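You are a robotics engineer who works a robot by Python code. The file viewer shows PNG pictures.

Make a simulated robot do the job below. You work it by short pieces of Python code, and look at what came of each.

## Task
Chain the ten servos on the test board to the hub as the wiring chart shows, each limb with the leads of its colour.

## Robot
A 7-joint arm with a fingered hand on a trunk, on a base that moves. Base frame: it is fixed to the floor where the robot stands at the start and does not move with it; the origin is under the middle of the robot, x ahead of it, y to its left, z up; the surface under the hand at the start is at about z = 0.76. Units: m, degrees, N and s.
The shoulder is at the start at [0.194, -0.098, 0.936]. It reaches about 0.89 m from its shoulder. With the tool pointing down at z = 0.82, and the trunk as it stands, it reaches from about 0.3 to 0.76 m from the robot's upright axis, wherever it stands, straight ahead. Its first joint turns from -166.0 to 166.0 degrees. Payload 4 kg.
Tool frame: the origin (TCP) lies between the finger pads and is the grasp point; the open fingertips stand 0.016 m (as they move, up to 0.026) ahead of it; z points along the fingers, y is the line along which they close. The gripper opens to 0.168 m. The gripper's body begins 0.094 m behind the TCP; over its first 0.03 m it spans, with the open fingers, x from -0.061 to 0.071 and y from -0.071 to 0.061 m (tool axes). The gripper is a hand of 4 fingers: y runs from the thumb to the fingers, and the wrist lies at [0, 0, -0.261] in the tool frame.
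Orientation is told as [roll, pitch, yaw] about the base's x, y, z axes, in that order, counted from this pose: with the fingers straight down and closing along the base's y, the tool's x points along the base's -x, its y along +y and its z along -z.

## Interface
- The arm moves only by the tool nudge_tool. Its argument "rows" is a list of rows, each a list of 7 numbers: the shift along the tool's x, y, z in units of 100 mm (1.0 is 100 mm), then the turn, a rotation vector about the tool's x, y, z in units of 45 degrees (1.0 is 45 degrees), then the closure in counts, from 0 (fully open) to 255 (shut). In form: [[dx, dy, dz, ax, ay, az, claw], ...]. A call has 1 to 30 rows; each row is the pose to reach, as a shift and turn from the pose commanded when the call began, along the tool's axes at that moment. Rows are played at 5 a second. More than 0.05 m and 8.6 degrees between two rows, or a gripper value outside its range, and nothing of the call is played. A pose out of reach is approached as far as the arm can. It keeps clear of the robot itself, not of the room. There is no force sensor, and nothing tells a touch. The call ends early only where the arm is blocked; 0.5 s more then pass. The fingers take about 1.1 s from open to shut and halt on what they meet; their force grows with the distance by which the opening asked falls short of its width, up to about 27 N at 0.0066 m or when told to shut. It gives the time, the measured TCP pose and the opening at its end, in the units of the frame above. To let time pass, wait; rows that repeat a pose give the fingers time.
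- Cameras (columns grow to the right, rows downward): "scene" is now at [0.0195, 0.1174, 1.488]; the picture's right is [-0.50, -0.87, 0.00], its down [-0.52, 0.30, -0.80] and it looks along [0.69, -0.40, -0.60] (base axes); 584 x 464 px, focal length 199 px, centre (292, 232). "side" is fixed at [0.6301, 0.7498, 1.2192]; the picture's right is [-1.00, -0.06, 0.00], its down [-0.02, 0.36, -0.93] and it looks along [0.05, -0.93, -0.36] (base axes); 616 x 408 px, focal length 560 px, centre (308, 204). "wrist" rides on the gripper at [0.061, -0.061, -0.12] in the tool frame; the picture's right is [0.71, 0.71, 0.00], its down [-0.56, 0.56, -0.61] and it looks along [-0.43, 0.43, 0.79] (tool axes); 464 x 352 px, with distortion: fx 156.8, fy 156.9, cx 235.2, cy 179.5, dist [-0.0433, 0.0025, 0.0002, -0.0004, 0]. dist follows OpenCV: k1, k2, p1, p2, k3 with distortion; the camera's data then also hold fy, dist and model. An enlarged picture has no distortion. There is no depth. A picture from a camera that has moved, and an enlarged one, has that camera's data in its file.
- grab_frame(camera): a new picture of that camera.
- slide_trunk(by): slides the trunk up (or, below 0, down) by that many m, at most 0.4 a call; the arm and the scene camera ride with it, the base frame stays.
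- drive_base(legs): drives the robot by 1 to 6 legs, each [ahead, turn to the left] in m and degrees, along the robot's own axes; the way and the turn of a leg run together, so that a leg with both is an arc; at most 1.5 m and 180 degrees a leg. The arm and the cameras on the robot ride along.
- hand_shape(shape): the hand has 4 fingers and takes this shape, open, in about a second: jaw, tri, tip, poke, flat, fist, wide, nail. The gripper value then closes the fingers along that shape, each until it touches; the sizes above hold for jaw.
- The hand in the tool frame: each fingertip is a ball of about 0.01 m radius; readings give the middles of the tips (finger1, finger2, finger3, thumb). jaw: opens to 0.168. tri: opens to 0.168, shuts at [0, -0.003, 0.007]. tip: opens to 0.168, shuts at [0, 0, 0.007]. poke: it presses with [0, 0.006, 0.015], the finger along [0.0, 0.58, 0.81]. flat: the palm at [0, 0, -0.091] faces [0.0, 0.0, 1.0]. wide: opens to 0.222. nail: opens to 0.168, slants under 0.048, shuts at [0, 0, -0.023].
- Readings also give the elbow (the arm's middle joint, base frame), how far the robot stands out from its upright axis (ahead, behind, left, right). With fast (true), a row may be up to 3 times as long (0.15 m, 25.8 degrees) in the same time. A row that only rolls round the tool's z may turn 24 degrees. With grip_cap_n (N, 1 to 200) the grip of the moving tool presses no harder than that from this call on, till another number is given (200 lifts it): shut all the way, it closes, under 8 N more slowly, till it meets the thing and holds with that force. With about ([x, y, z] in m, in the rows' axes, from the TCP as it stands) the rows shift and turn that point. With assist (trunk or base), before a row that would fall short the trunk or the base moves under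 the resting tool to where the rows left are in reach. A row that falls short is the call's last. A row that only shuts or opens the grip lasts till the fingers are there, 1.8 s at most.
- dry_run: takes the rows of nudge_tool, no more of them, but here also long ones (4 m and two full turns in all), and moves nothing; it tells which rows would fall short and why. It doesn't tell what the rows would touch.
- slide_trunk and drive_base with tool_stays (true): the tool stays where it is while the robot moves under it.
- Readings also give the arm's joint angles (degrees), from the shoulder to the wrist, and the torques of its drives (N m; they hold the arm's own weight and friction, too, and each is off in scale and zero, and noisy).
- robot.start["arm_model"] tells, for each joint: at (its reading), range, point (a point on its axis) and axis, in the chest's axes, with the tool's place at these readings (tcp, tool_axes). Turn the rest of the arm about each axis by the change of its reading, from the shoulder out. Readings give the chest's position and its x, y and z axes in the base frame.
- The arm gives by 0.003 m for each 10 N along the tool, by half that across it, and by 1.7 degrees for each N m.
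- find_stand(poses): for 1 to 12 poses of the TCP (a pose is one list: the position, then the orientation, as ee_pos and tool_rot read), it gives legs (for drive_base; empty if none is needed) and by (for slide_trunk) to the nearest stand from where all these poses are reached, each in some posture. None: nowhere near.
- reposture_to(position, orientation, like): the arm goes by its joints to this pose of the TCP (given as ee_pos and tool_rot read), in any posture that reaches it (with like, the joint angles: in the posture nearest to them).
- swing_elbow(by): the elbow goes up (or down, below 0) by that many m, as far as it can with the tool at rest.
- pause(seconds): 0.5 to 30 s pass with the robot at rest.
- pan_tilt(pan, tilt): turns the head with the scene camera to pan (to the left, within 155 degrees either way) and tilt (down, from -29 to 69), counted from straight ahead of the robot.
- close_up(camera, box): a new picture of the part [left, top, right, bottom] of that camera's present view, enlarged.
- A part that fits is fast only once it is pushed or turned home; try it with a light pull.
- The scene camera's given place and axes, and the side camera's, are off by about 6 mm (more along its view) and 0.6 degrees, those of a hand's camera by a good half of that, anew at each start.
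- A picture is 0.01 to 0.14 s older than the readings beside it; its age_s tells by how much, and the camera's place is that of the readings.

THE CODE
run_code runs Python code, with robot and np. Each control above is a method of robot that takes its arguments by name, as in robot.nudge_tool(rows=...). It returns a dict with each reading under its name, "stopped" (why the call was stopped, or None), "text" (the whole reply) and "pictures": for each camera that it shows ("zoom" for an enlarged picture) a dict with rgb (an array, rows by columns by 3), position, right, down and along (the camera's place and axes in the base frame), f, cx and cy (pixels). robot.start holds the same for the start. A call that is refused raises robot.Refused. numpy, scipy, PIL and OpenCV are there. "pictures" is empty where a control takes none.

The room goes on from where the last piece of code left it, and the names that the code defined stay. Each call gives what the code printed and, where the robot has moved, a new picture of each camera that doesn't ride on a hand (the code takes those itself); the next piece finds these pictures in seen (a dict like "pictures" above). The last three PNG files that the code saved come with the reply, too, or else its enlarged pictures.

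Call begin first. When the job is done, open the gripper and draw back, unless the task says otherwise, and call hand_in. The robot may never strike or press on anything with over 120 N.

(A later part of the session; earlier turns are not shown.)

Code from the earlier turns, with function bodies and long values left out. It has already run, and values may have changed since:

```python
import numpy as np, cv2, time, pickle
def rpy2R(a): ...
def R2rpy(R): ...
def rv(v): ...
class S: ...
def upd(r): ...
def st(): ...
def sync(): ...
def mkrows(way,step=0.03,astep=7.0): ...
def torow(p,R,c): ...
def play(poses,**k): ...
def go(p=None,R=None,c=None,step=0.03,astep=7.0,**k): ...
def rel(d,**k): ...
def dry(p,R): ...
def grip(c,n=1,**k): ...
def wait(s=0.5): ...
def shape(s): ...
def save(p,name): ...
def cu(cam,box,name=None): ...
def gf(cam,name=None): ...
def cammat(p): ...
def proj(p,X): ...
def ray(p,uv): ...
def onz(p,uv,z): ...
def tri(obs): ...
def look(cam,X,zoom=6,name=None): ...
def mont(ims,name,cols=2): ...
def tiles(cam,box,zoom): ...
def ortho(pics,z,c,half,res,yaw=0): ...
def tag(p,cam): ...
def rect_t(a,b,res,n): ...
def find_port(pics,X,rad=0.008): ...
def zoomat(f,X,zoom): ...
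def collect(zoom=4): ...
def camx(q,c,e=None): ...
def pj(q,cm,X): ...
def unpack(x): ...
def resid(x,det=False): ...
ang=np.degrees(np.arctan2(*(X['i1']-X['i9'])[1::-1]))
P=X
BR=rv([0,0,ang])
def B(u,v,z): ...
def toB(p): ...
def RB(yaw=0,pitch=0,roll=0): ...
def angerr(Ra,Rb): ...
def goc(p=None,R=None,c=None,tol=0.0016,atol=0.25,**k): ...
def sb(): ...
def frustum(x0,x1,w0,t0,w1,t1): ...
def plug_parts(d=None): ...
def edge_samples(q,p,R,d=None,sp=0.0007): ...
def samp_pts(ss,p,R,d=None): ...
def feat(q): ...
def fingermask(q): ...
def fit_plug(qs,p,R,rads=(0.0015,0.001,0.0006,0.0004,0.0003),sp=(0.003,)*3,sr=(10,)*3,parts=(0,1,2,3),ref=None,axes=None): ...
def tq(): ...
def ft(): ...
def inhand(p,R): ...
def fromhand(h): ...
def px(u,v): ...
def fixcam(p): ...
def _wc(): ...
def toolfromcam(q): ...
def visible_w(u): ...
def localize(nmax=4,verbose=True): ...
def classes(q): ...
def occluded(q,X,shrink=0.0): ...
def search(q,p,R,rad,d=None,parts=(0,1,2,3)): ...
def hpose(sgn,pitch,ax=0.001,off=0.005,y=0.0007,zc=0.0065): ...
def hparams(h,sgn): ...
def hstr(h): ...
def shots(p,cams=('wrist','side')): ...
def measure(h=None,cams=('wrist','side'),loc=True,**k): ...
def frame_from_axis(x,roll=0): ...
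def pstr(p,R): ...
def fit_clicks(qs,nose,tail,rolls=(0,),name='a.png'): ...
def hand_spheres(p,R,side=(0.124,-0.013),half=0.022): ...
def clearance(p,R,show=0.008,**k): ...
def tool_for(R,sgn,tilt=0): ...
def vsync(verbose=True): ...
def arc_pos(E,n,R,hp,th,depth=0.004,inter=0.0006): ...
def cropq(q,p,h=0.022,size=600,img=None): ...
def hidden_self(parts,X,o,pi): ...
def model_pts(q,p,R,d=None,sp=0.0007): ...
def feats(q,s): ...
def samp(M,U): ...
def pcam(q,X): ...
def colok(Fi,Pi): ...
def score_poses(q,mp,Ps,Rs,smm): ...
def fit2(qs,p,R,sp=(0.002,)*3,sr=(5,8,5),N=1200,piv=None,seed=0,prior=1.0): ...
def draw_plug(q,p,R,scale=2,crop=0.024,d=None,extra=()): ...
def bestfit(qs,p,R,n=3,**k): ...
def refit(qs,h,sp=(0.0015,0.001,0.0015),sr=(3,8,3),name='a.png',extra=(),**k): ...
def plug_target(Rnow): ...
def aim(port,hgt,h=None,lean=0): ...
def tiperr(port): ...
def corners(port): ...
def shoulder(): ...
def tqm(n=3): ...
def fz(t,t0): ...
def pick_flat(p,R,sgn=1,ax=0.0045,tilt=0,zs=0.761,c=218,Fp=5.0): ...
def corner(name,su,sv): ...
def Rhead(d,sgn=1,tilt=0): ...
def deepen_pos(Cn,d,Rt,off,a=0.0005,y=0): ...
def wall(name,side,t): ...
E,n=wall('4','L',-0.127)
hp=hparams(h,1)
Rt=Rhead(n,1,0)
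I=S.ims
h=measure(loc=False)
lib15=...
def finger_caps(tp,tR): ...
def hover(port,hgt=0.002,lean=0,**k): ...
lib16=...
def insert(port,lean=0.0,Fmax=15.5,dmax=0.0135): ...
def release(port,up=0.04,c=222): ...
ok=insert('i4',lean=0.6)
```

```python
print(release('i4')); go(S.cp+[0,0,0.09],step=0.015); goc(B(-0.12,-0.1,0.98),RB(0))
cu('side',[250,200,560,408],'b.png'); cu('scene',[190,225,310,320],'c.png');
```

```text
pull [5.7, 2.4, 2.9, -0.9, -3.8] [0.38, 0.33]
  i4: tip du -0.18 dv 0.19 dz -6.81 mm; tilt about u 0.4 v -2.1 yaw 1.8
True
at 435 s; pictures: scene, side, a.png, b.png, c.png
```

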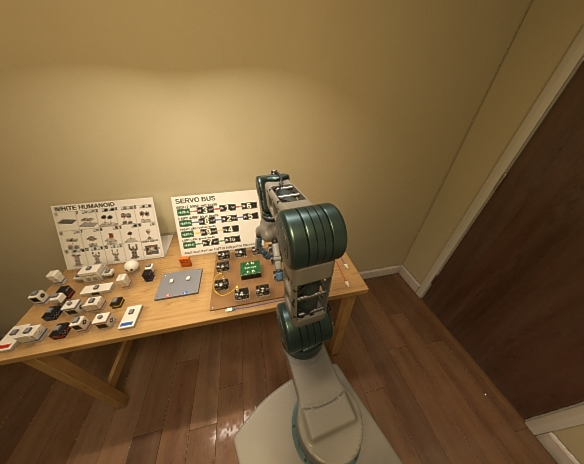

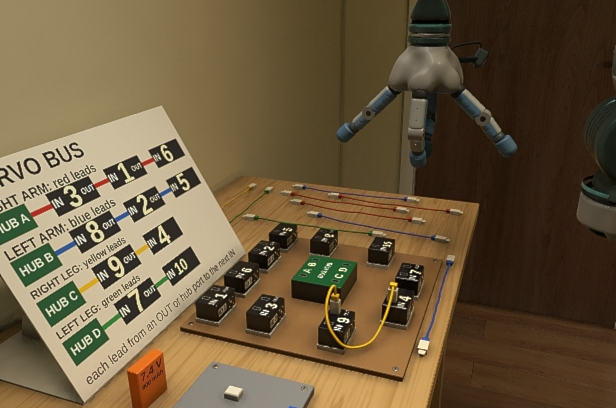

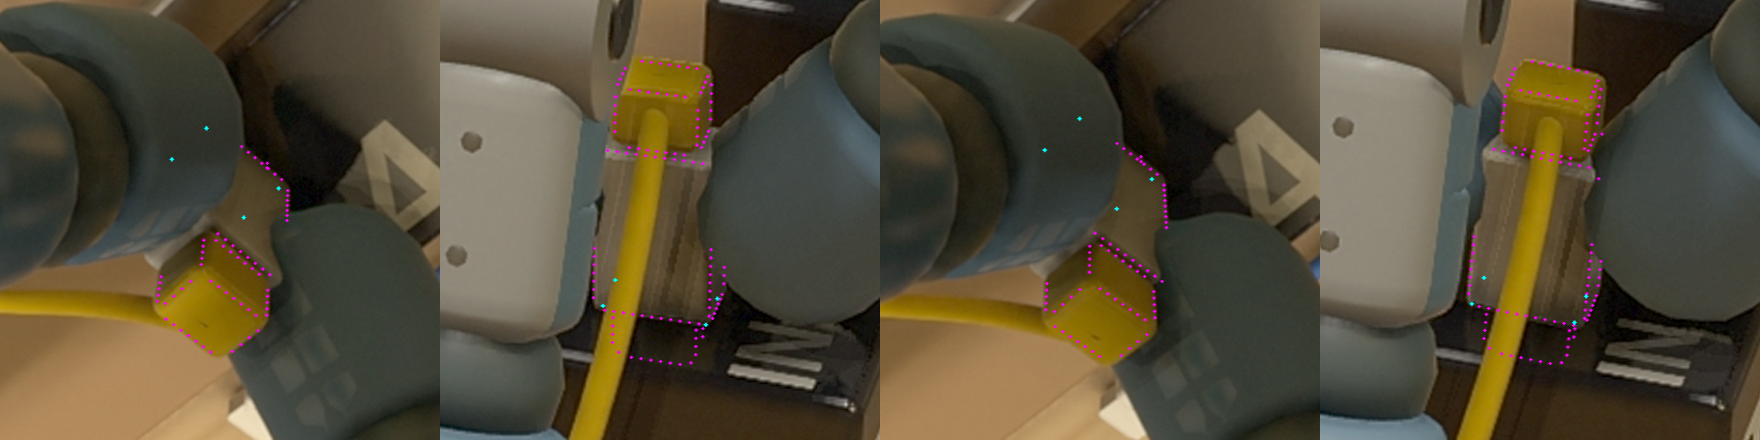

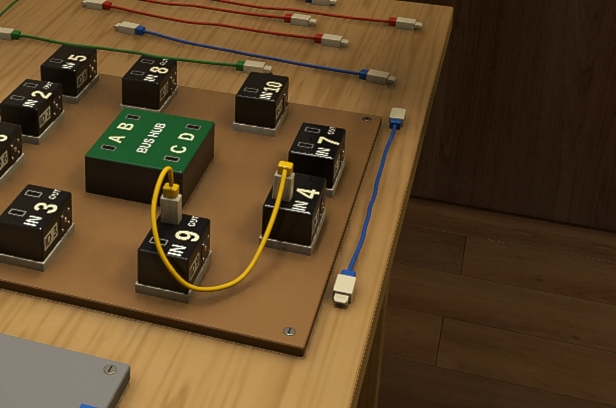

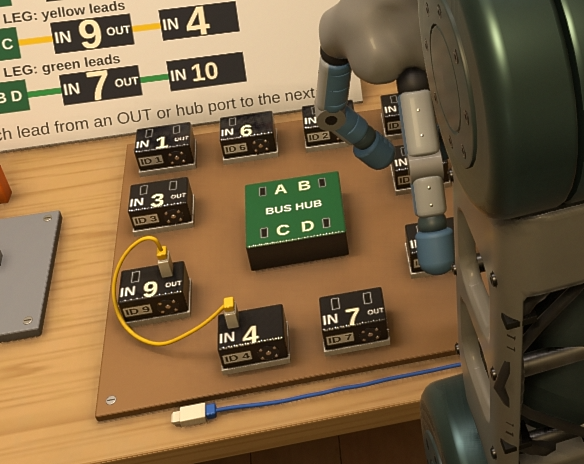

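```python
go(B(-0.2,-0.35,1.0),RB(0)); goc(B(-0.3,-0.5,1.02),RB(0)); sb()
ps=tiles('scene',[140,190,380,330],6); S.scene1=ps
im,w=ortho(ps,0.765,B(0.12,-0.05,0),[0.36,0.5],0.0006,ang); save(im,'a.png'); print(toB(w(0,0)))
r=upd(robot.pan_tilt(pan=-25,tilt=60)); cu('scene',[120,60,470,338],'b.png'); print(S.r['stands out'],toB(np.r_[S.r['robot x, y, heading'][:2],0]))
```

```text
t 440.1 B [-0.301  -0.5001  1.0207] cmdB [-0.3  -0.5   1.02] rotB [ 0.2 -0.1 -0. ] w 0.0212 q [64.7, 8.6, -9.6, 106.6, -1.2, 83.1, -144.8]
[0.48  0.45  0.765]
[0.347, 0.255, 0.267, 0.488] [-0.6286 -0.1648  0.    ]
at 441 s; pictures: scene, side, a.png, b.png
```

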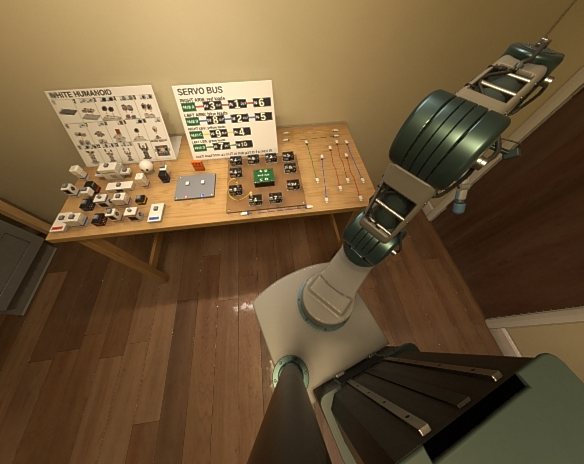

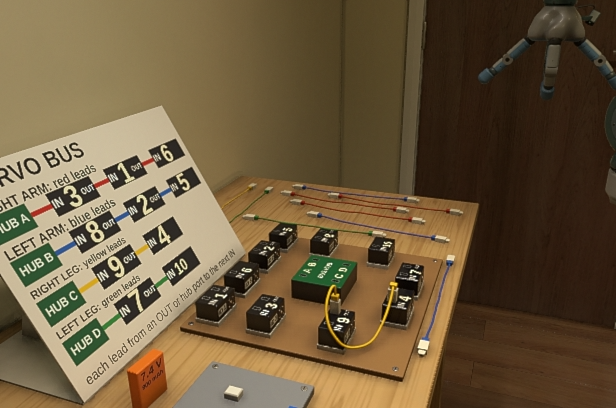

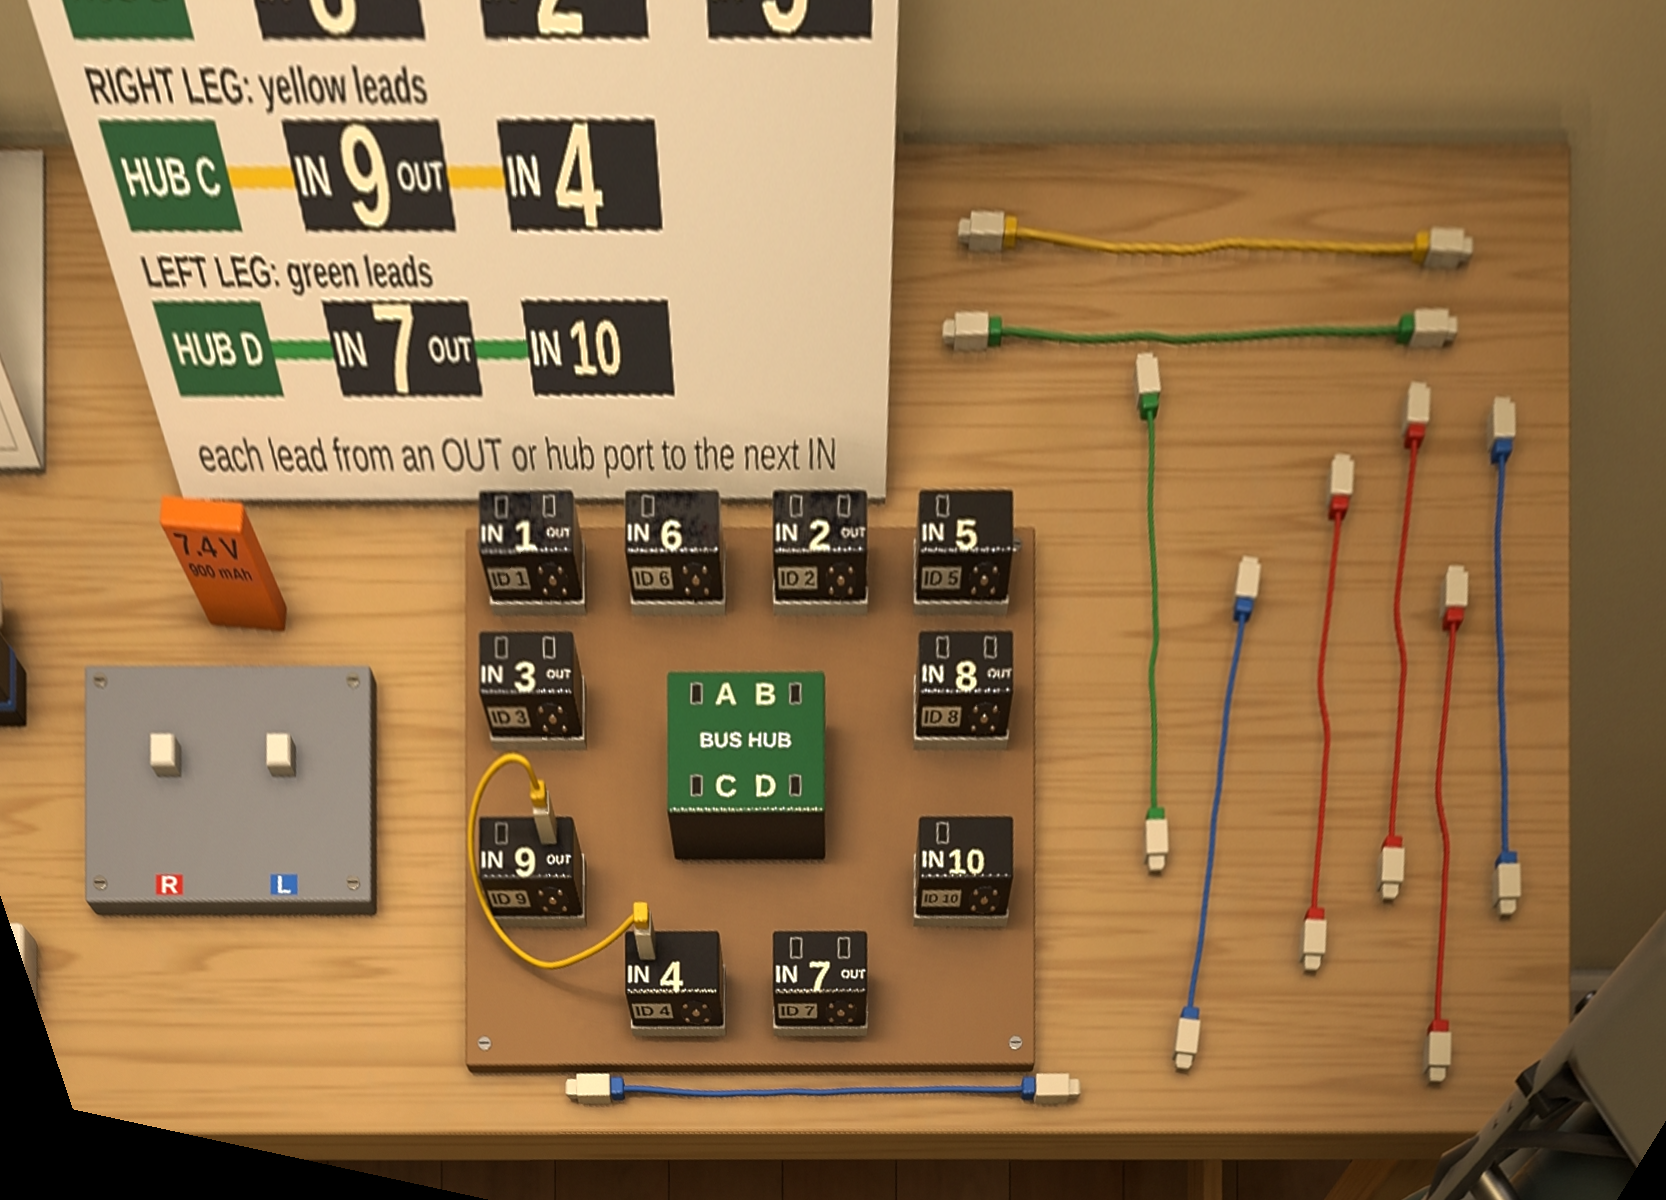

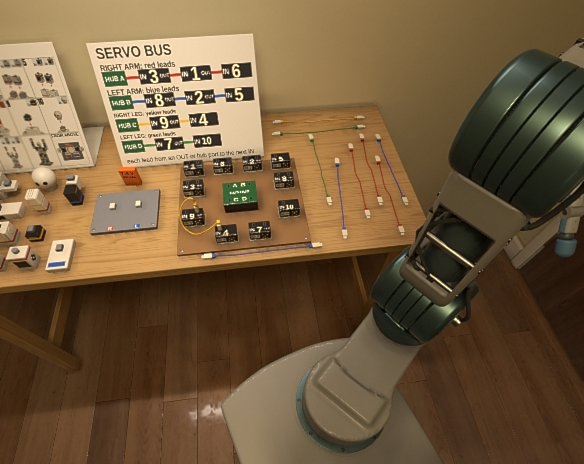

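```python
upd(robot.pan_tilt(pan=-20,tilt=52))
goc(B(-0.2,-0.2,0.98),RB(0))
r=upd(robot.drive_base(legs=[[0.12,0]])); print(r['text']); sync()
goc(B(-0.05,-0.06,0.93),RB(0)); localize(); sb()
goc(B(0.10,0.06,0.90),RB(-90)); localize(); sb()
```

```text
goc off [1.9103 0.6916 0.5   ] [ 0.1607 -0.1554 -0.0469]
time: 449.1
ee_pos: [0.5196, -0.1619, 0.9816]
tool_rot: [0.2, 0.0, -17.4]
grip_width: 0.0212
shape: tip
fingertips: [[0.1233, 0.0, -0.0125], [0.0002, 0.02, 0.0071], [-0.1237, 0.0007, -0.012], [-0.0001, -0.0204, 0.0076]]
joint angles: [22.5, 5.4, -24.6, 127.2, -0.7, 77.3, -99.8]
joint torques: [0.03, 0.06, -3.96, -5.45, 0.05, -0.06, 0.06]
elbow: [0.2672, -0.0281, 1.2725]
trunk travel left (down, up): [-0.5, 0.09]
robot x, y, heading: [0.1186, 0.004, -0.4]
stands out: [0.535, 0.255, 0.267, 0.267]
chest position: [0.1196, -0.0013, 1.0154]
chest axes: [[1.0, -0.0027, -0.0004], [0.0027, 1.0, 0.0], [0.0004, 0.0, 1.0]]
head pan, tilt: [-20.1, 52.1]
loc ['i10', 'o7', 'i7', 'D', 'C', 'i6'] d [ 0.23 -0.41 -0.84] sig [0.17 0.23 0.17] res 0.7 tcp-cmd [-1.31 -0.31 -0.11]
t 452.0 B [-0.0513 -0.0603  0.9299] cmdB [-0.05 -0.06  0.93] rotB [ 0.1 -0.1 -0.1] w 0.0212 q [8.4, 3.0, -14.5, 129.4, -0.4, 65.0, -83.7]
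loc ['o3', 'i3', 'A', 'o1', 'i1', 'i6', 'C', 'D', 'i10'] d [0.56 0.02 0.55] sig [0.15 0.16 0.07] res 1.5 tcp-cmd [-0.22 -1.59 -0.93]
t 455.6 B [0.0998 0.0584 0.8991] cmdB [0.1  0.06 0.9 ] rotB [ -0.    0.2 -90.2] w 0.0212 q [-10.2, 14.8, 24.8, 88.2, -0.4, 66.9, 13.3]
at 456 s; pictures: scene, side, 1093_zoom.png, 1094_zoom.png, 1095_zoom.png
```

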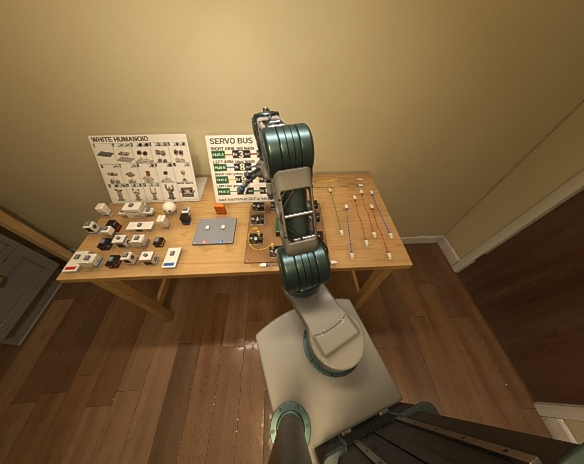

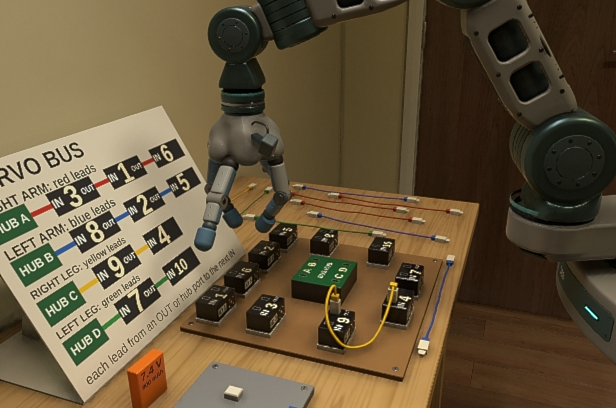

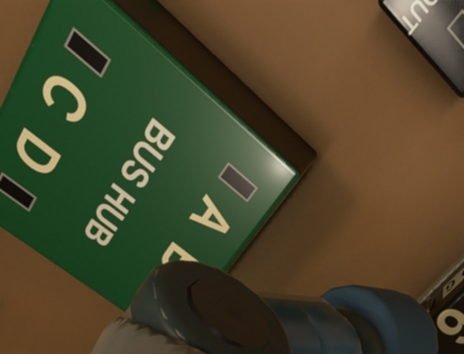

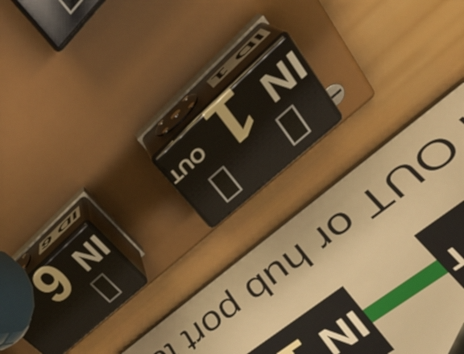

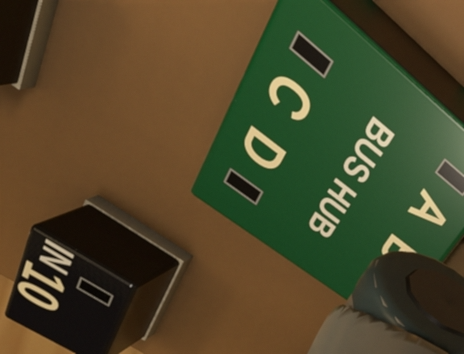

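```python
lib17=r'''
def hdg(a): return BR@np.array([np.cos(np.radians(a)),np.sin(np.radians(a)),0])
def locate_flat(u,v,head,sgn=1,zs=0.761,hgt=0.055,sp=0.004,sr=10,back=0.012):
    p=B(u,v,zs+0.004); R=frame_from_axis(hdg(head)); Rt=tool_for(R,sgn)
    tg=np.r_[p[:2],zs+hgt]+Rt@[-back*0.7,back*0.7,0]
    if np.linalg.norm((tg-S.cp)[:2])>0.03 or np.linalg.norm(angerr(Rt,S.cR))>20: go(np.r_[tg[:2],max(S.cp[2],tg[2])],Rt,c=212)
    goc(tg,Rt,c=212,step=0.02); S.corr=None
    q=look('wrist',p,4); q['caps']=finger_caps(S.p,S.R); S.q=q
    p,R,sc=bestfit([q],p,R,n=3,sp=(sp,sp,0.0001),sr=(0.5,0.5,sr)); print('found',pstr(p,R),sc,S.spread)
    mont([q,draw_plug(q,p,R)],'a.png'); S.pl=(p,R)
    if sc[0]<0.33: raise RuntimeError('poor fit')
    return p,R
def held():
    f=np.array(S.r['fingertips']); 
    if f[1,1]-f[3,1]<0.0205: raise RuntimeError('plug lost '+ft())
def deepen(name,su,sv,inward=False,a=0.0,cams=('wrist','side'),goal=0.0,up=0.02,tilt=0):
    Cn,d=corner(name,su,sv); Rt=Rhead(-d if inward else d,S.sgn,tilt); hp=hparams(S.h,S.sgn)
    c=clearance(deepen_pos(Cn,d,Rt,0,a),Rt,side=(0.112,-0.003),half=0.014,show=0.004); print(c); assert all(v>-1.5 for v in c.values())
    pd=deepen_pos(Cn,d,Rt,0.008,a)
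    go(np.r_[pd[:2],max(S.cp[2],0.835)],Rt,step=0.007,astep=4); go(pd+[0,0,0.005],step=0.004); wait(0.5); held(); vsync()
    hp=hparams(measure(loc=False,cams=cams,n=2),S.sgn); I=S.ims; t0=tqm(2); log=[]
    for off in (0.006,0.003,0.001,-0.001,-0.002,-0.003,-0.004):
        go(deepen_pos(Cn,d,Rt,off+goal,a,hp['y']),step=0.001); F=fz(tqm(1),t0); log.append(F)
        if F>13: break
    print('press',log); go(S.cp+[0,0,0.004+up],step=0.003); wait(0.5); held(); vsync(False)
    measure(hpose(S.sgn,8,hp['ax']+0.0015,goal+0.0007,hp['y']),loc=False,cams=cams,sr=(4,10,3),sp=(0.0015,0.001,0.002)); mont(I+S.ims,'a.png',4)
def standup(name,side,t,tilt=0,end=99,cams=('wrist','side'),axgoal=0.0048,cap=10,th0=None):
    E,n=wall(name,side,t); sg=S.sgn; Rt=Rhead(n,sg,tilt); hp=hparams(S.h,sg); th=hp['pitch']+tilt
    p0=arc_pos(E,n,Rt,hp,th,depth=0.003); c=clearance(p0,Rt,side=(0.112,-0.003),half=0.014,show=0.004); print(c); assert all(v>-2.5 for v in c.values())
    pa=p0-n*0.004
    go(np.r_[pa[:2],max(S.cp[2],0.83)],Rt,step=0.007,astep=5); go(pa+[0,0,0.002],step=0.004); wait(0.5); held(); vsync()
    hp=hparams(measure(loc=False,cams=cams,n=2),sg); I=S.ims; th=hp['pitch']+tilt
    it=float(np.clip(hp['ax']-axgoal,0.0012,0.003)) if th<30 else 0.0006
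    go(arc_pos(E,n,Rt,hp,th,depth=0.003,inter=-0.002),step=0.002); go(arc_pos(E,n,Rt,hp,th,depth=0.003,inter=it),step=0.001)
    t1=max(42,th+10); play([(arc_pos(E,n,Rt,hp,x,depth=0.003,inter=it),Rt,255) for x in np.linspace(th,t1,12)[1:]]); wait(0.5); held(); localize(verbose=False)
    hp=hparams(measure(hpose(sg,t1-tilt,hp['ax']-it,hp['off']+0.0003,hp['y']),loc=False,cams=cams,sr=(3,10,3),n=2),sg); I=I+S.ims
    th=hp['pitch']+tilt
    if th<t1-15: mont(I,'a.png',4); raise RuntimeError('did not turn')
    L=np.linspace(th,end,13)[1:]; poses=[]
    for x in L:
        Rx=Rhead(n,sg,tilt*(1-(x-th)/(end-th))); hq=dict(hp); hq['off']=hp['off']+0.001*(x-th)/(end-th)
        poses.append((arc_pos(E,n,Rx,hq,x,depth=0.004,inter=0.0005),Rx,255))
    play(poses); go(S.cp-n*0.006,step=0.002); grip(255,grip_cap_n=cap); go(S.cp+[0,0,0.012],step=0.003); wait(0.5); held(); vsync(False)
    measure(hpose(sg,end-11,hp['ax']-0.0003,hp['off']+0.001,hp['y']),loc=False,cams=cams,n=4); mont(I+S.ims,'a.png',4); print(ft())
'''
open('lib17.py','w').write(lib17); exec(lib17)
S.colour='red'
go(B(0.0,-0.1,0.92),RB(-45))
p,R=locate_flat(-0.082,-0.338,178)
print(pick_flat(p,R,1,ax=0.0035))
```

```text
found B [-0.0841 -0.3377  0.765 ] heading 176.4 down 0.0 roll 0.0 wide [-0.063 -0.998  0.001] [0.43] [(0.0, 0.0, -0.0), (0.0, 0.0, -0.0)]
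seen B [-0.0843 -0.3366  0.765 ] heading 176.2 down 0.1 roll 0.2 wide [-0.067 -0.998  0.003] [0.44] [(0.0, 0.0, -0.0)]
down -0.001 5.4 w=23.9 f2=[-0.2 22.4  6.4] th=[ -0.3 -20.8   6.4] side=[124.3 -13. ] z=0.7770 tq=[-10.29, -3.08]
w=9.5 f2=[ 0.5 14.4  5.5] th=[  0.  -13.    7.3] side=[118.8  -8.9] z=0.7769 tq=[-10.12, -2.59]
w=8.1 f2=[-0.2 14.5  7.6] th=[  0.  -13.    7.3] side=[112.9  -3.3] z=0.7947 tq=[-11.58, -3.82]
{'pitch': -0.8, 'ax': 0.0026, 'off': 0.0061, 'y': -0.0002} skew 0.2 roll 4.6 [0.4] [(0.1, 0.1, -0.0)]
True
at 473 s; pictures: scene, side, a.png
```

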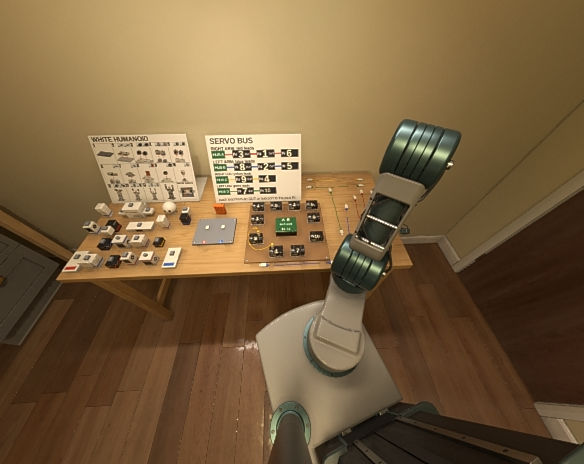

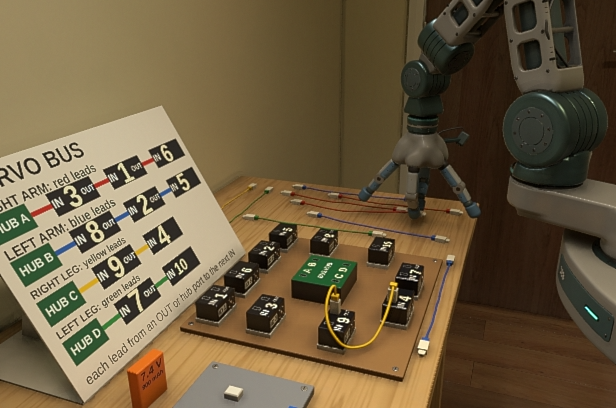

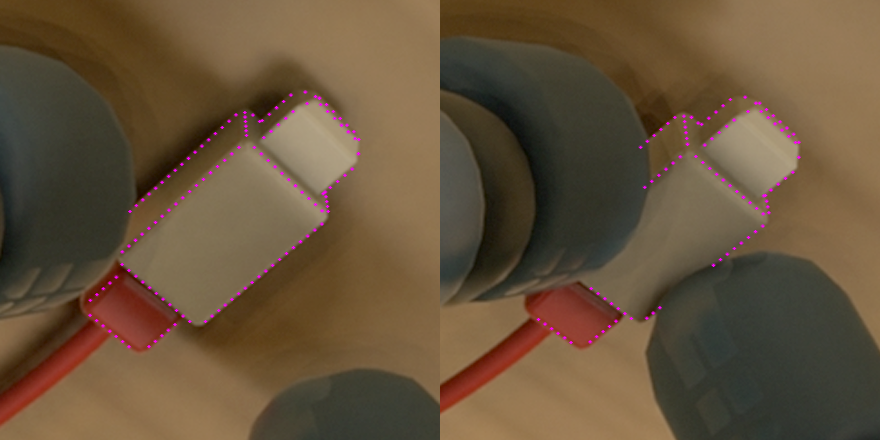

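```python
go(S.cp+BR@[0.015,0,0.05],step=0.006); go(B(-0.06,-0.22,0.85),RB(-25),step=0.007); held()
deepen('10',-1,1)
cu('side',[220,150,480,322],'b.png');
```

```text
{'pinch+1/s10': np.float64(1.0), 'pinch-1/s10': np.float64(1.0)}
loc ['o7', 'i7', 'i10', 'D', 'i8', 'o8'] d [-0.56 -0.45 -0.31] sig [0.13 0.12 0.18] res 2.6 tcp-cmd [-0.67 -0.98 -0.69]
{'pitch': -0.8, 'ax': 0.0023, 'off': 0.0071, 'y': -0.0} skew 0.4 roll 1.7 [0.44, 0.3] [(0.0, 0.0, -0.0)]
press [1.9, 3.1, -1.5, -0.2, -0.1, 0.1, 0.9]
{'pitch': -0.1, 'ax': 0.0023, 'off': -0.0024, 'y': 0.0009} skew 0.4 roll 3.7 [0.44, 0.36] [(0.0, 0.1, -0.1), (0.0, 0.1, -0.2)]
at 498 s; pictures: scene, side, a.png, b.png
```

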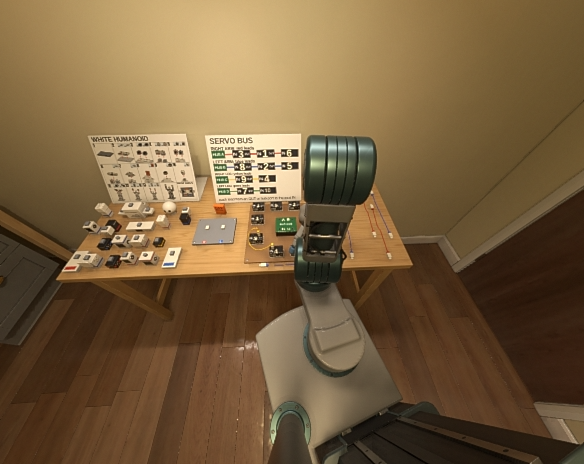

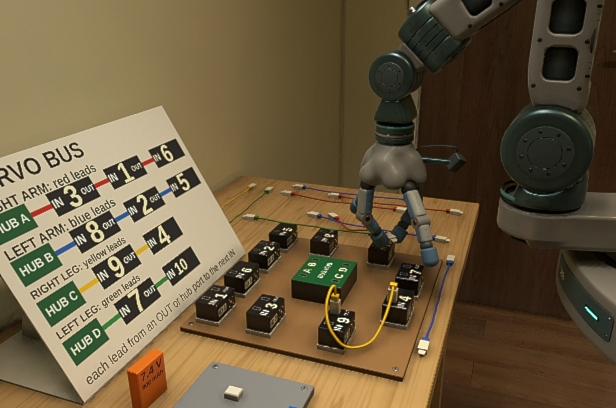

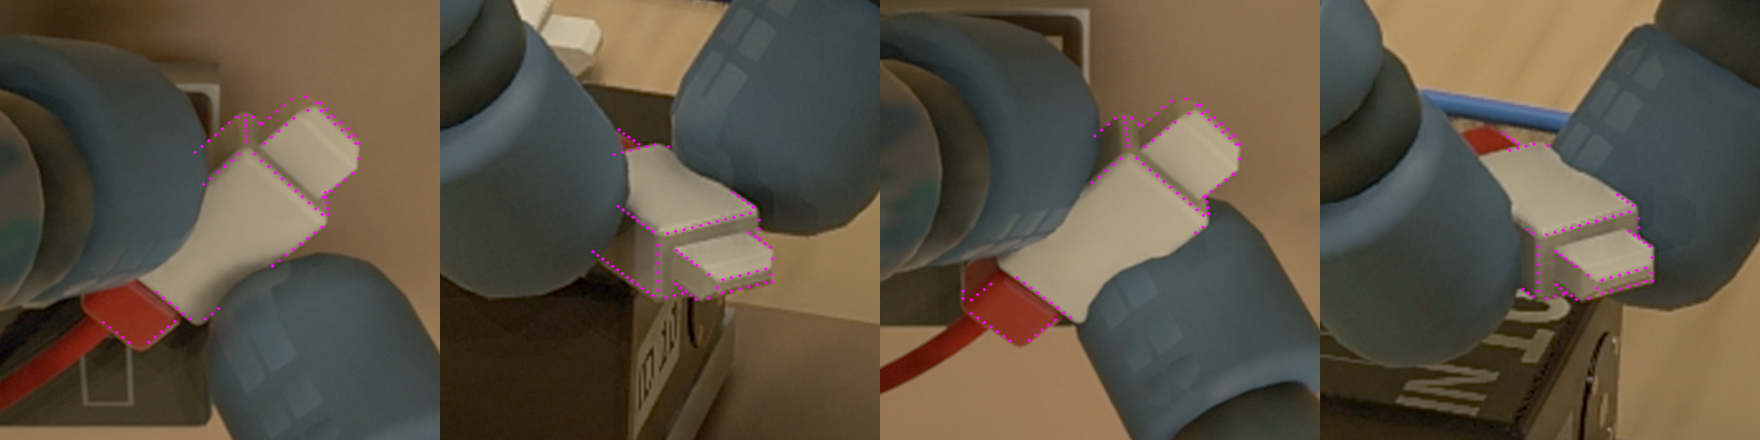

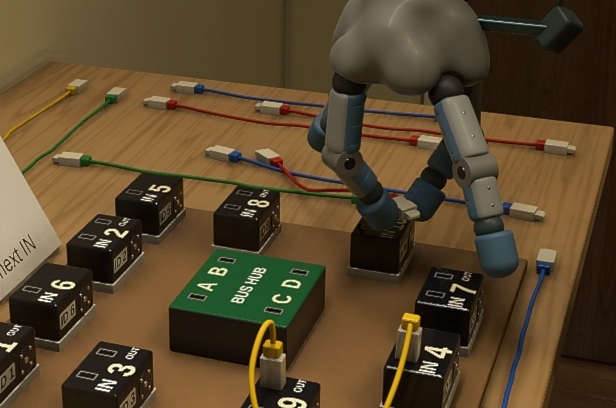

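```python
standup('10','R',-0.062,end=101)
```

```text
{}
loc ['i10', 'B'] d [ 0.55 -1.19 -1.11] sig [0.09 0.16 0.22] res 0.1 tcp-cmd [-0.2  -0.33 -0.25]
{'pitch': -0.6, 'ax': 0.0023, 'off': -0.0026, 'y': 0.0007} skew -0.9 roll 2.3 [0.34, 0.29] [(0.3, 1.4, -0.7)]
{'pitch': 1.4, 'ax': 0.0008, 'off': -0.0015, 'y': 0.0008} skew 0.2 roll 1.5 [0.36, 0.29] [(0.0, 0.1, -0.1)]
Traceback (most recent call last):
  File "code67", line 2, in <module>
    standup('10','R',-0.062,end=101)
    ~~~~~~~^^^^^^^^^^^^^^^^^^^^^^^^^
RuntimeError: did not turn
at 508 s; pictures: scene, side, a.png
```

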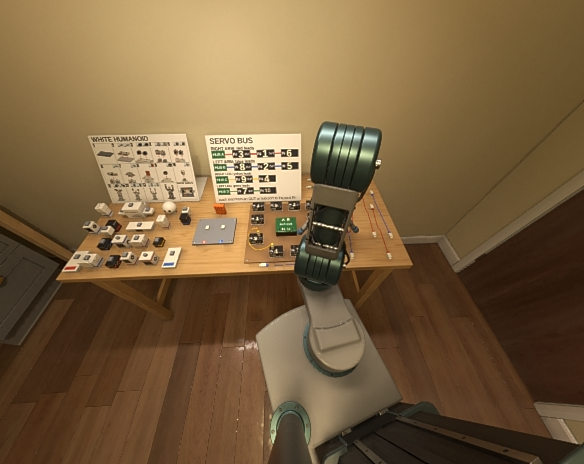

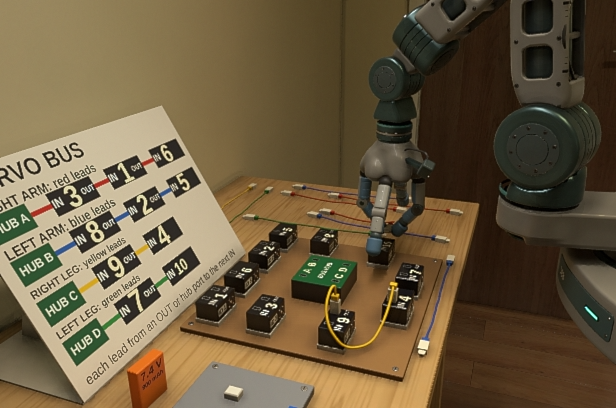

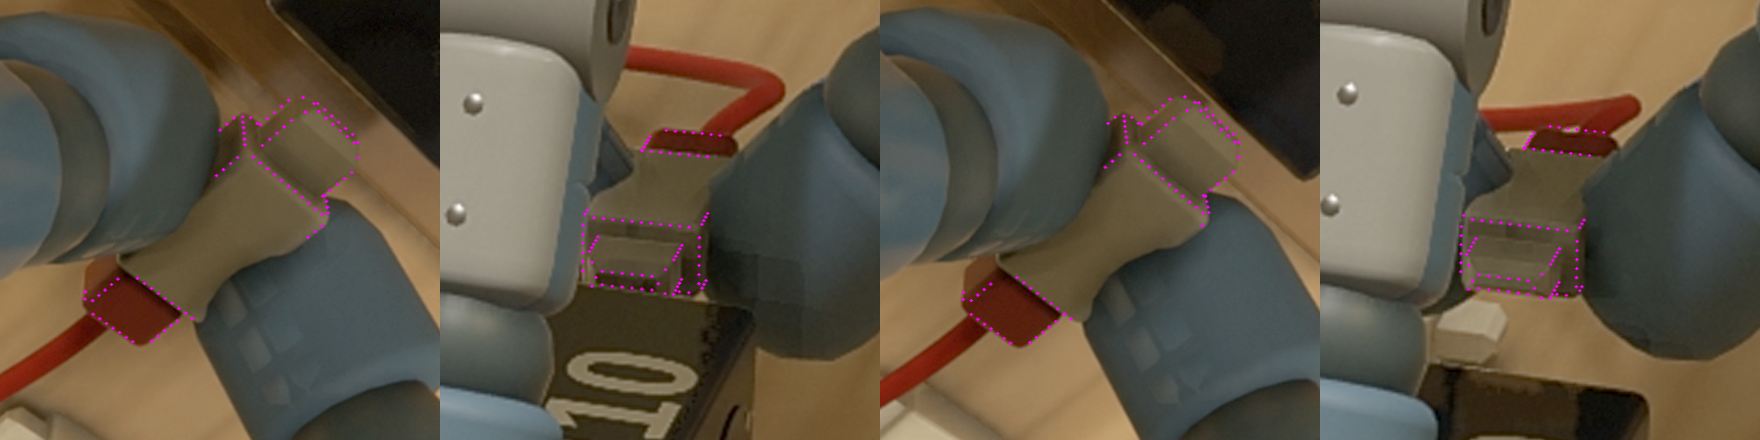

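```python
lib18=r'''
def tip_on_corner(name,su,sv,th=32,lever=0.009,cams=('wrist','side'),up=0.024,sync_=True):
    Cn,d=corner(name,su,sv); Rt=Rhead(d,S.sgn); hp=hparams(S.h,S.sgn); w=0.0037+hp['off']
    def pos(t): t=np.radians(t); return Cn+d*lever+np.array([0,0,(w-lever*np.sin(t))/np.cos(t)])-Rt@np.array([0,hp['y'],0.0065])
    c=clearance(pos(th),Rt,side=(0.112,-0.003),half=0.014,show=0.004); print(c); assert all(v>-3 for v in c.values())
    if sync_:
        go(np.r_[pos(0)[:2],max(S.cp[2],0.828)],Rt,step=0.006,astep=4); go(pos(hp['pitch'])+[0,0,0.005],step=0.004); wait(0.5); vsync(False)
    else: go(np.r_[pos(0)[:2],max(S.cp[2],pos(0)[2]+0.003)],Rt,step=0.003)
    go(pos(th)-[0,0,0.0008],step=0.0012); wait(0.5); go(S.cp+[0,0,up],step=0.003); wait(0.5); held(); vsync(False)
    return measure(hpose(S.sgn,th-8,hp['ax']+0.001,hp['off']-0.0005,hp['y']),loc=False,cams=cams,sr=(4,12,3),sp=(0.002,0.001,0.002))
'''
open('lib18.py','w').write(lib18); exec(lib18)
go(S.cp+BR@[0,-0.004,0.012],step=0.003)
tip_on_corner('10',-1,1,th=38,lever=0.010); print(ft())
```

```text
{}
{'pitch': 25.8, 'ax': 0.0008, 'off': -0.0033, 'y': 0.0003} skew -0.1 roll 3.8 [0.53, 0.49] [(0.0, 0.1, -0.0), (0.0, 0.1, -0.0)]
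w=6.9 f2=[ 0.4 11.2  6.1] th=[  0.3 -10.7   6.6] side=[111.4  -2.8] z=0.8276 tq=[-9.75, -4.09]
at 520 s; pictures: scene, side, a.png
```

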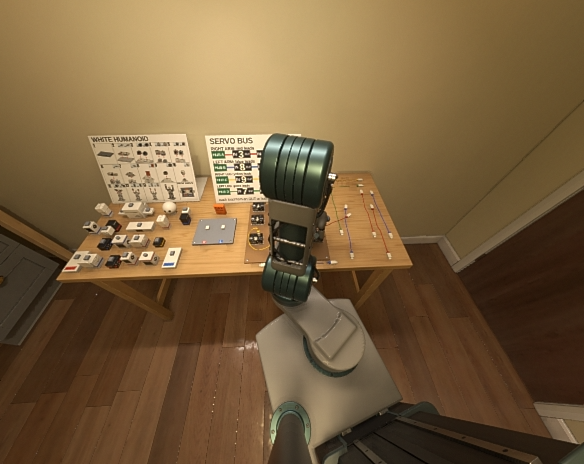

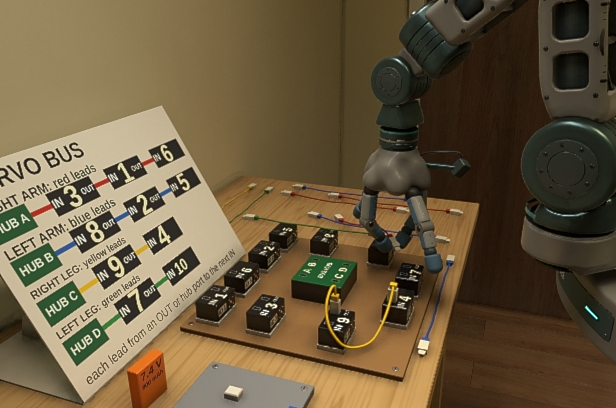

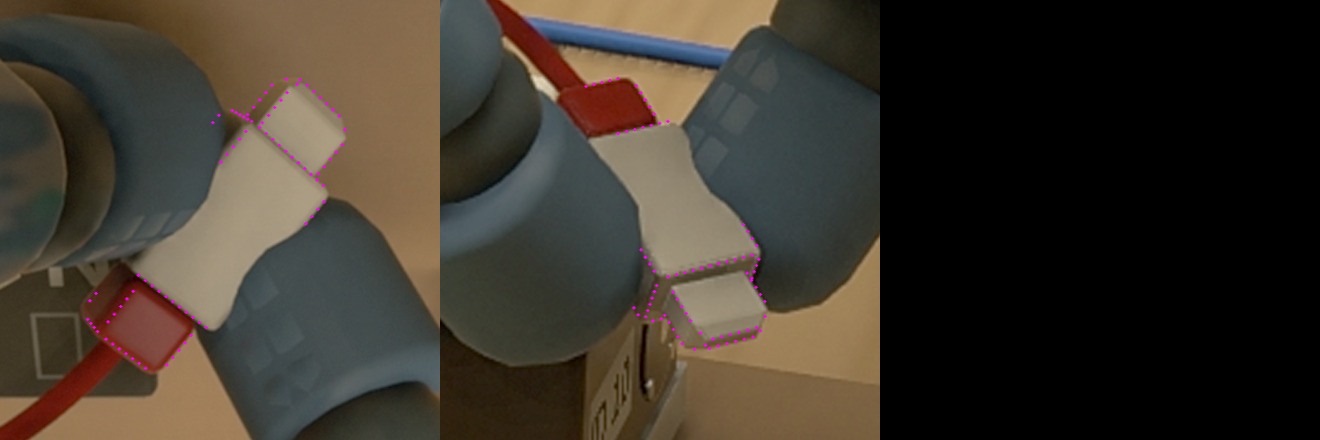

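```python
Cn,d=corner('10',-1,1); Rt=Rhead(d,1); h=S.h
tail=h[0]-h[1][:,0]*0.0176
pt=Cn+d*0.006+[0,0,0.001]-Rt@tail; print(toB(pt),clearance(pt,Rt,half=0.02),clearance(pt,Rt,side=(0.112,-0.003),half=0.014))
go(np.r_[pt[:2],S.cp[2]],Rt,step=0.005); go(pt,step=0.003); wait(0.5)
grip(222); wait(1.0); vsync()
h=measure(loc=False,sr=(12,15,8),sp=(0.003,0.003,0.004)); print(pstr(*S.pl),ft())
```

```text
[-0.0927 -0.0846  0.8004] {} {}
loc ['o7', 'i7', 'i10', 'i9'] d [ 0.43 -0.91  0.34] sig [0.08 0.06 0.11] res 0.5 tcp-cmd [0.65 0.66 0.48]
{'pitch': 19.2, 'ax': 0.0017, 'off': -0.003, 'y': 0.0011} skew 0.7 roll -2.9 [0.49, 0.45] [(0.0, 0.0, -0.0), (0.0, 0.0, -0.1)]
B [-0.0931 -0.0814  0.7966] heading 133.8 down 19.4 roll -3.0 wide [-0.708 -0.705 -0.052] w=21.2 f2=[ 0.  19.5  6.4] th=[ -0.7 -19.5   6.7] side=[124.8 -11.4] z=0.8009 tq=[-10.72, -3.88]
at 526 s; pictures: scene, side, a.png
```

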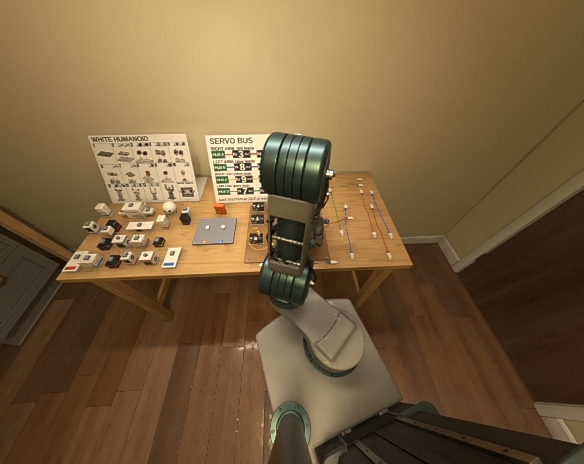

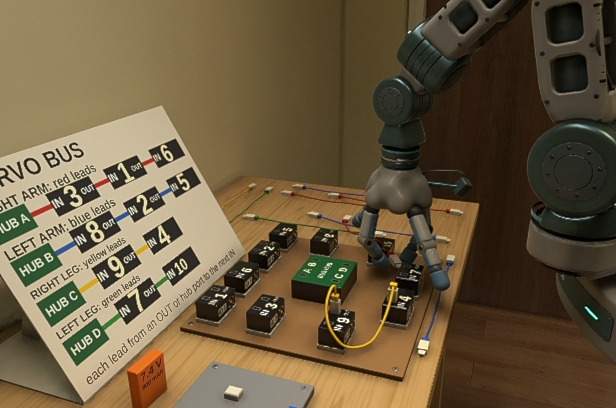

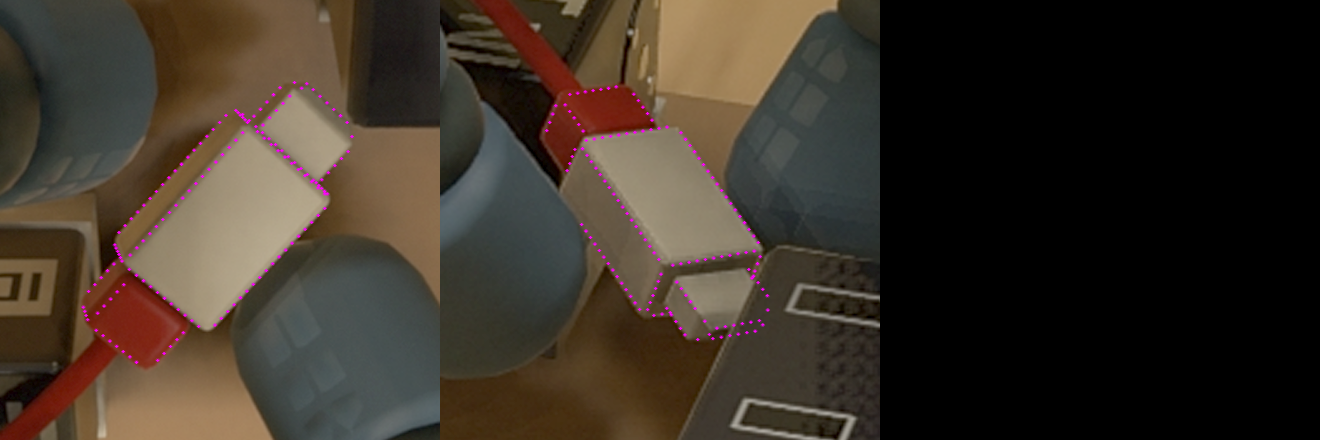

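```python
lib19=r'''
def regrasp(ax=0.0048,off=0.0,tilt=0,cams=('wrist','side'),up=0.03):
    p,R=S.pl; Rt=tool_for(R,S.sgn,tilt); z=R[:,2]*np.sign(R[2,2]); g=p-R[:,0]*ax+z*off-Rt@np.array([0,0,0.0065])
    c=clearance(g,Rt,side=(0.112,-0.003),half=0.019,show=0.004); print(c); assert all(v>-2 for v in c.values())
    go(g,Rt,c=226,step=0.002,astep=2); wait(0.5); grip(255,grip_cap_n=3); wait(0.5); print(ft())
    S.p,S.R=S.cp.copy(),S.cR.copy(); h=inhand(p,R)
    go(S.cp+[0,0,up],step=0.004); wait(0.5); held(); vsync(False); return measure(h,loc=False,cams=cams,n=2)
'''
open('lib19.py','w').write(lib19); exec(lib19)
regrasp(); print(ft())
standup('10','R',-0.062,end=101)
```

```text
{}
w=11.6 f2=[-0.2 16.3  6.1] th=[  0.8 -14.1   6.1] side=[114.4  -5.1] z=0.8046 tq=[-11.04, -3.99]
{'pitch': 18.7, 'ax': 0.004, 'off': -0.001, 'y': 0.0001} skew -1.2 roll -0.1 [0.5, 0.49] [(0.0, 0.1, -0.2)]
w=11.6 f2=[-0.2 16.3  6.1] th=[  0.8 -14.1   6.1] side=[116.2  -6.1] z=0.8343 tq=[-10.0, -4.21]
{}
loc ['i10', 'i2'] d [ 0.1  -0.17 -0.64] sig [0.06 0.14 0.39] res 0.2 tcp-cmd [ 0.31 -0.36 -0.34]
{'pitch': 18.5, 'ax': 0.0039, 'off': -0.0013, 'y': -0.0004} skew -0.6 roll -3.7 [0.46, 0.41] [(0.1, 0.3, -0.1)]
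{'pitch': 38.7, 'ax': 0.0031, 'off': -0.0, 'y': -0.0001} skew -1.8 roll 0.6 [0.37, 0.38] [(0.0, 0.4, -0.2)]
{'pitch': 92.2, 'ax': 0.0025, 'off': 0.0011, 'y': -0.0004} skew -0.6 roll -1.5 [0.45, 0.43] [(0.0, 0.0, -0.0), (0.0, 0.0, -0.0), (0.0, 0.1, -0.0)]
w=10.2 f2=[-0.3 13.3  6.8] th=[  0.1 -13.9   6.5] side=[96.9  5.4] z=0.8381 tq=[-12.61, -4.68]
at 548 s; pictures: scene, side, a.png
```

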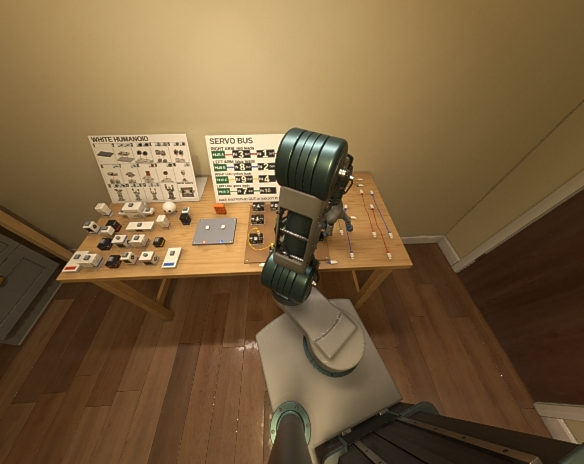

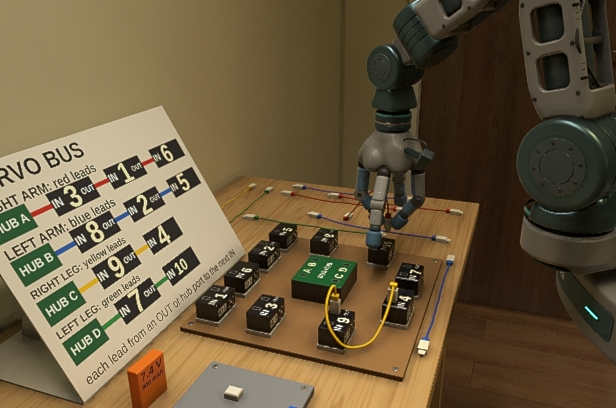

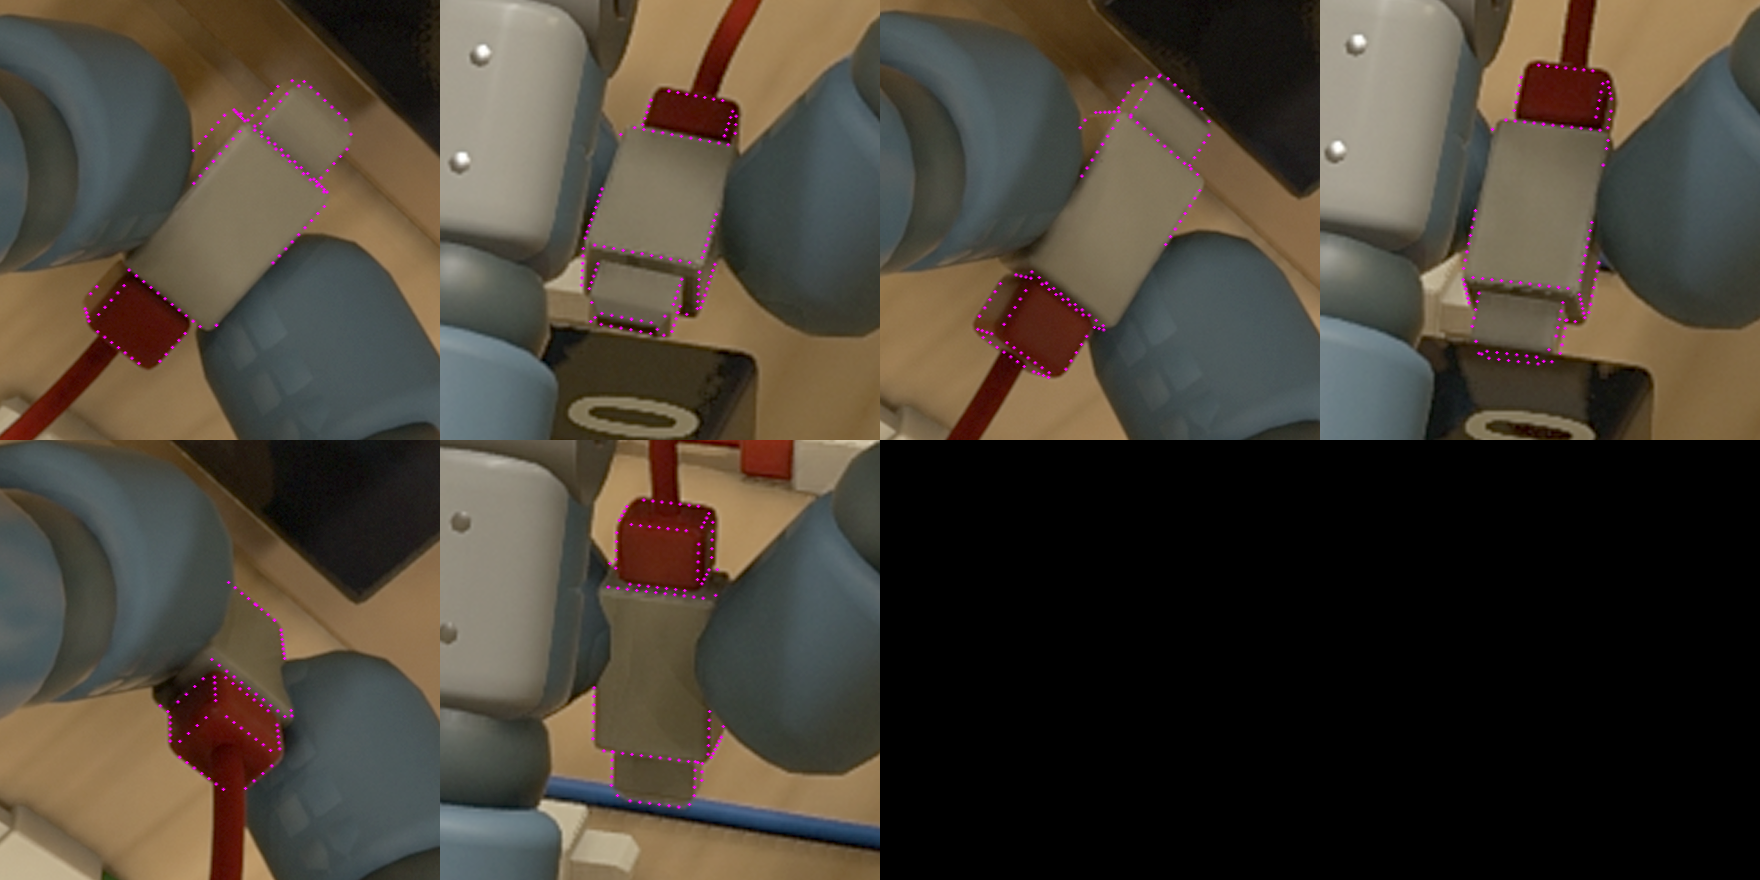

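```python
go(B(-0.03,-0.2,0.93),step=0.012); go(B(0.02,-0.22,1.03),step=0.012); go(B(0.02,-0.21,1.075),step=0.01); wait(1); sb(); held()
go(B(-0.02,0.02,1.075),step=0.008); wait(2); sb()
a=gf('side'); b_=gf('wrist'); mont([a,b_],'a.png')
qs=[look('side',B(-0.02,-0.005,0.85),4),look('wrist',B(-0.02,-0.005,0.85),3)]; mont(qs,'b.png')
```

```text
t 554.9 B [ 0.0191 -0.2101  1.0748] cmdB [ 0.02  -0.21   1.075] rotB [  0.3   0.1 -90.2] w 0.0101 q [-5.7, 49.4, 10.0, 73.7, 1.9, 96.2, -27.9]
t 563.4 B [-0.0186  0.0199  1.0748] cmdB [-0.02   0.02   1.075] rotB [  0.3   0.1 -90.2] w 0.0093 q [-29.0, 43.7, 0.9, 84.8, 1.6, 94.1, 1.2]
at 563 s; pictures: scene, side, a.png, b.png
```

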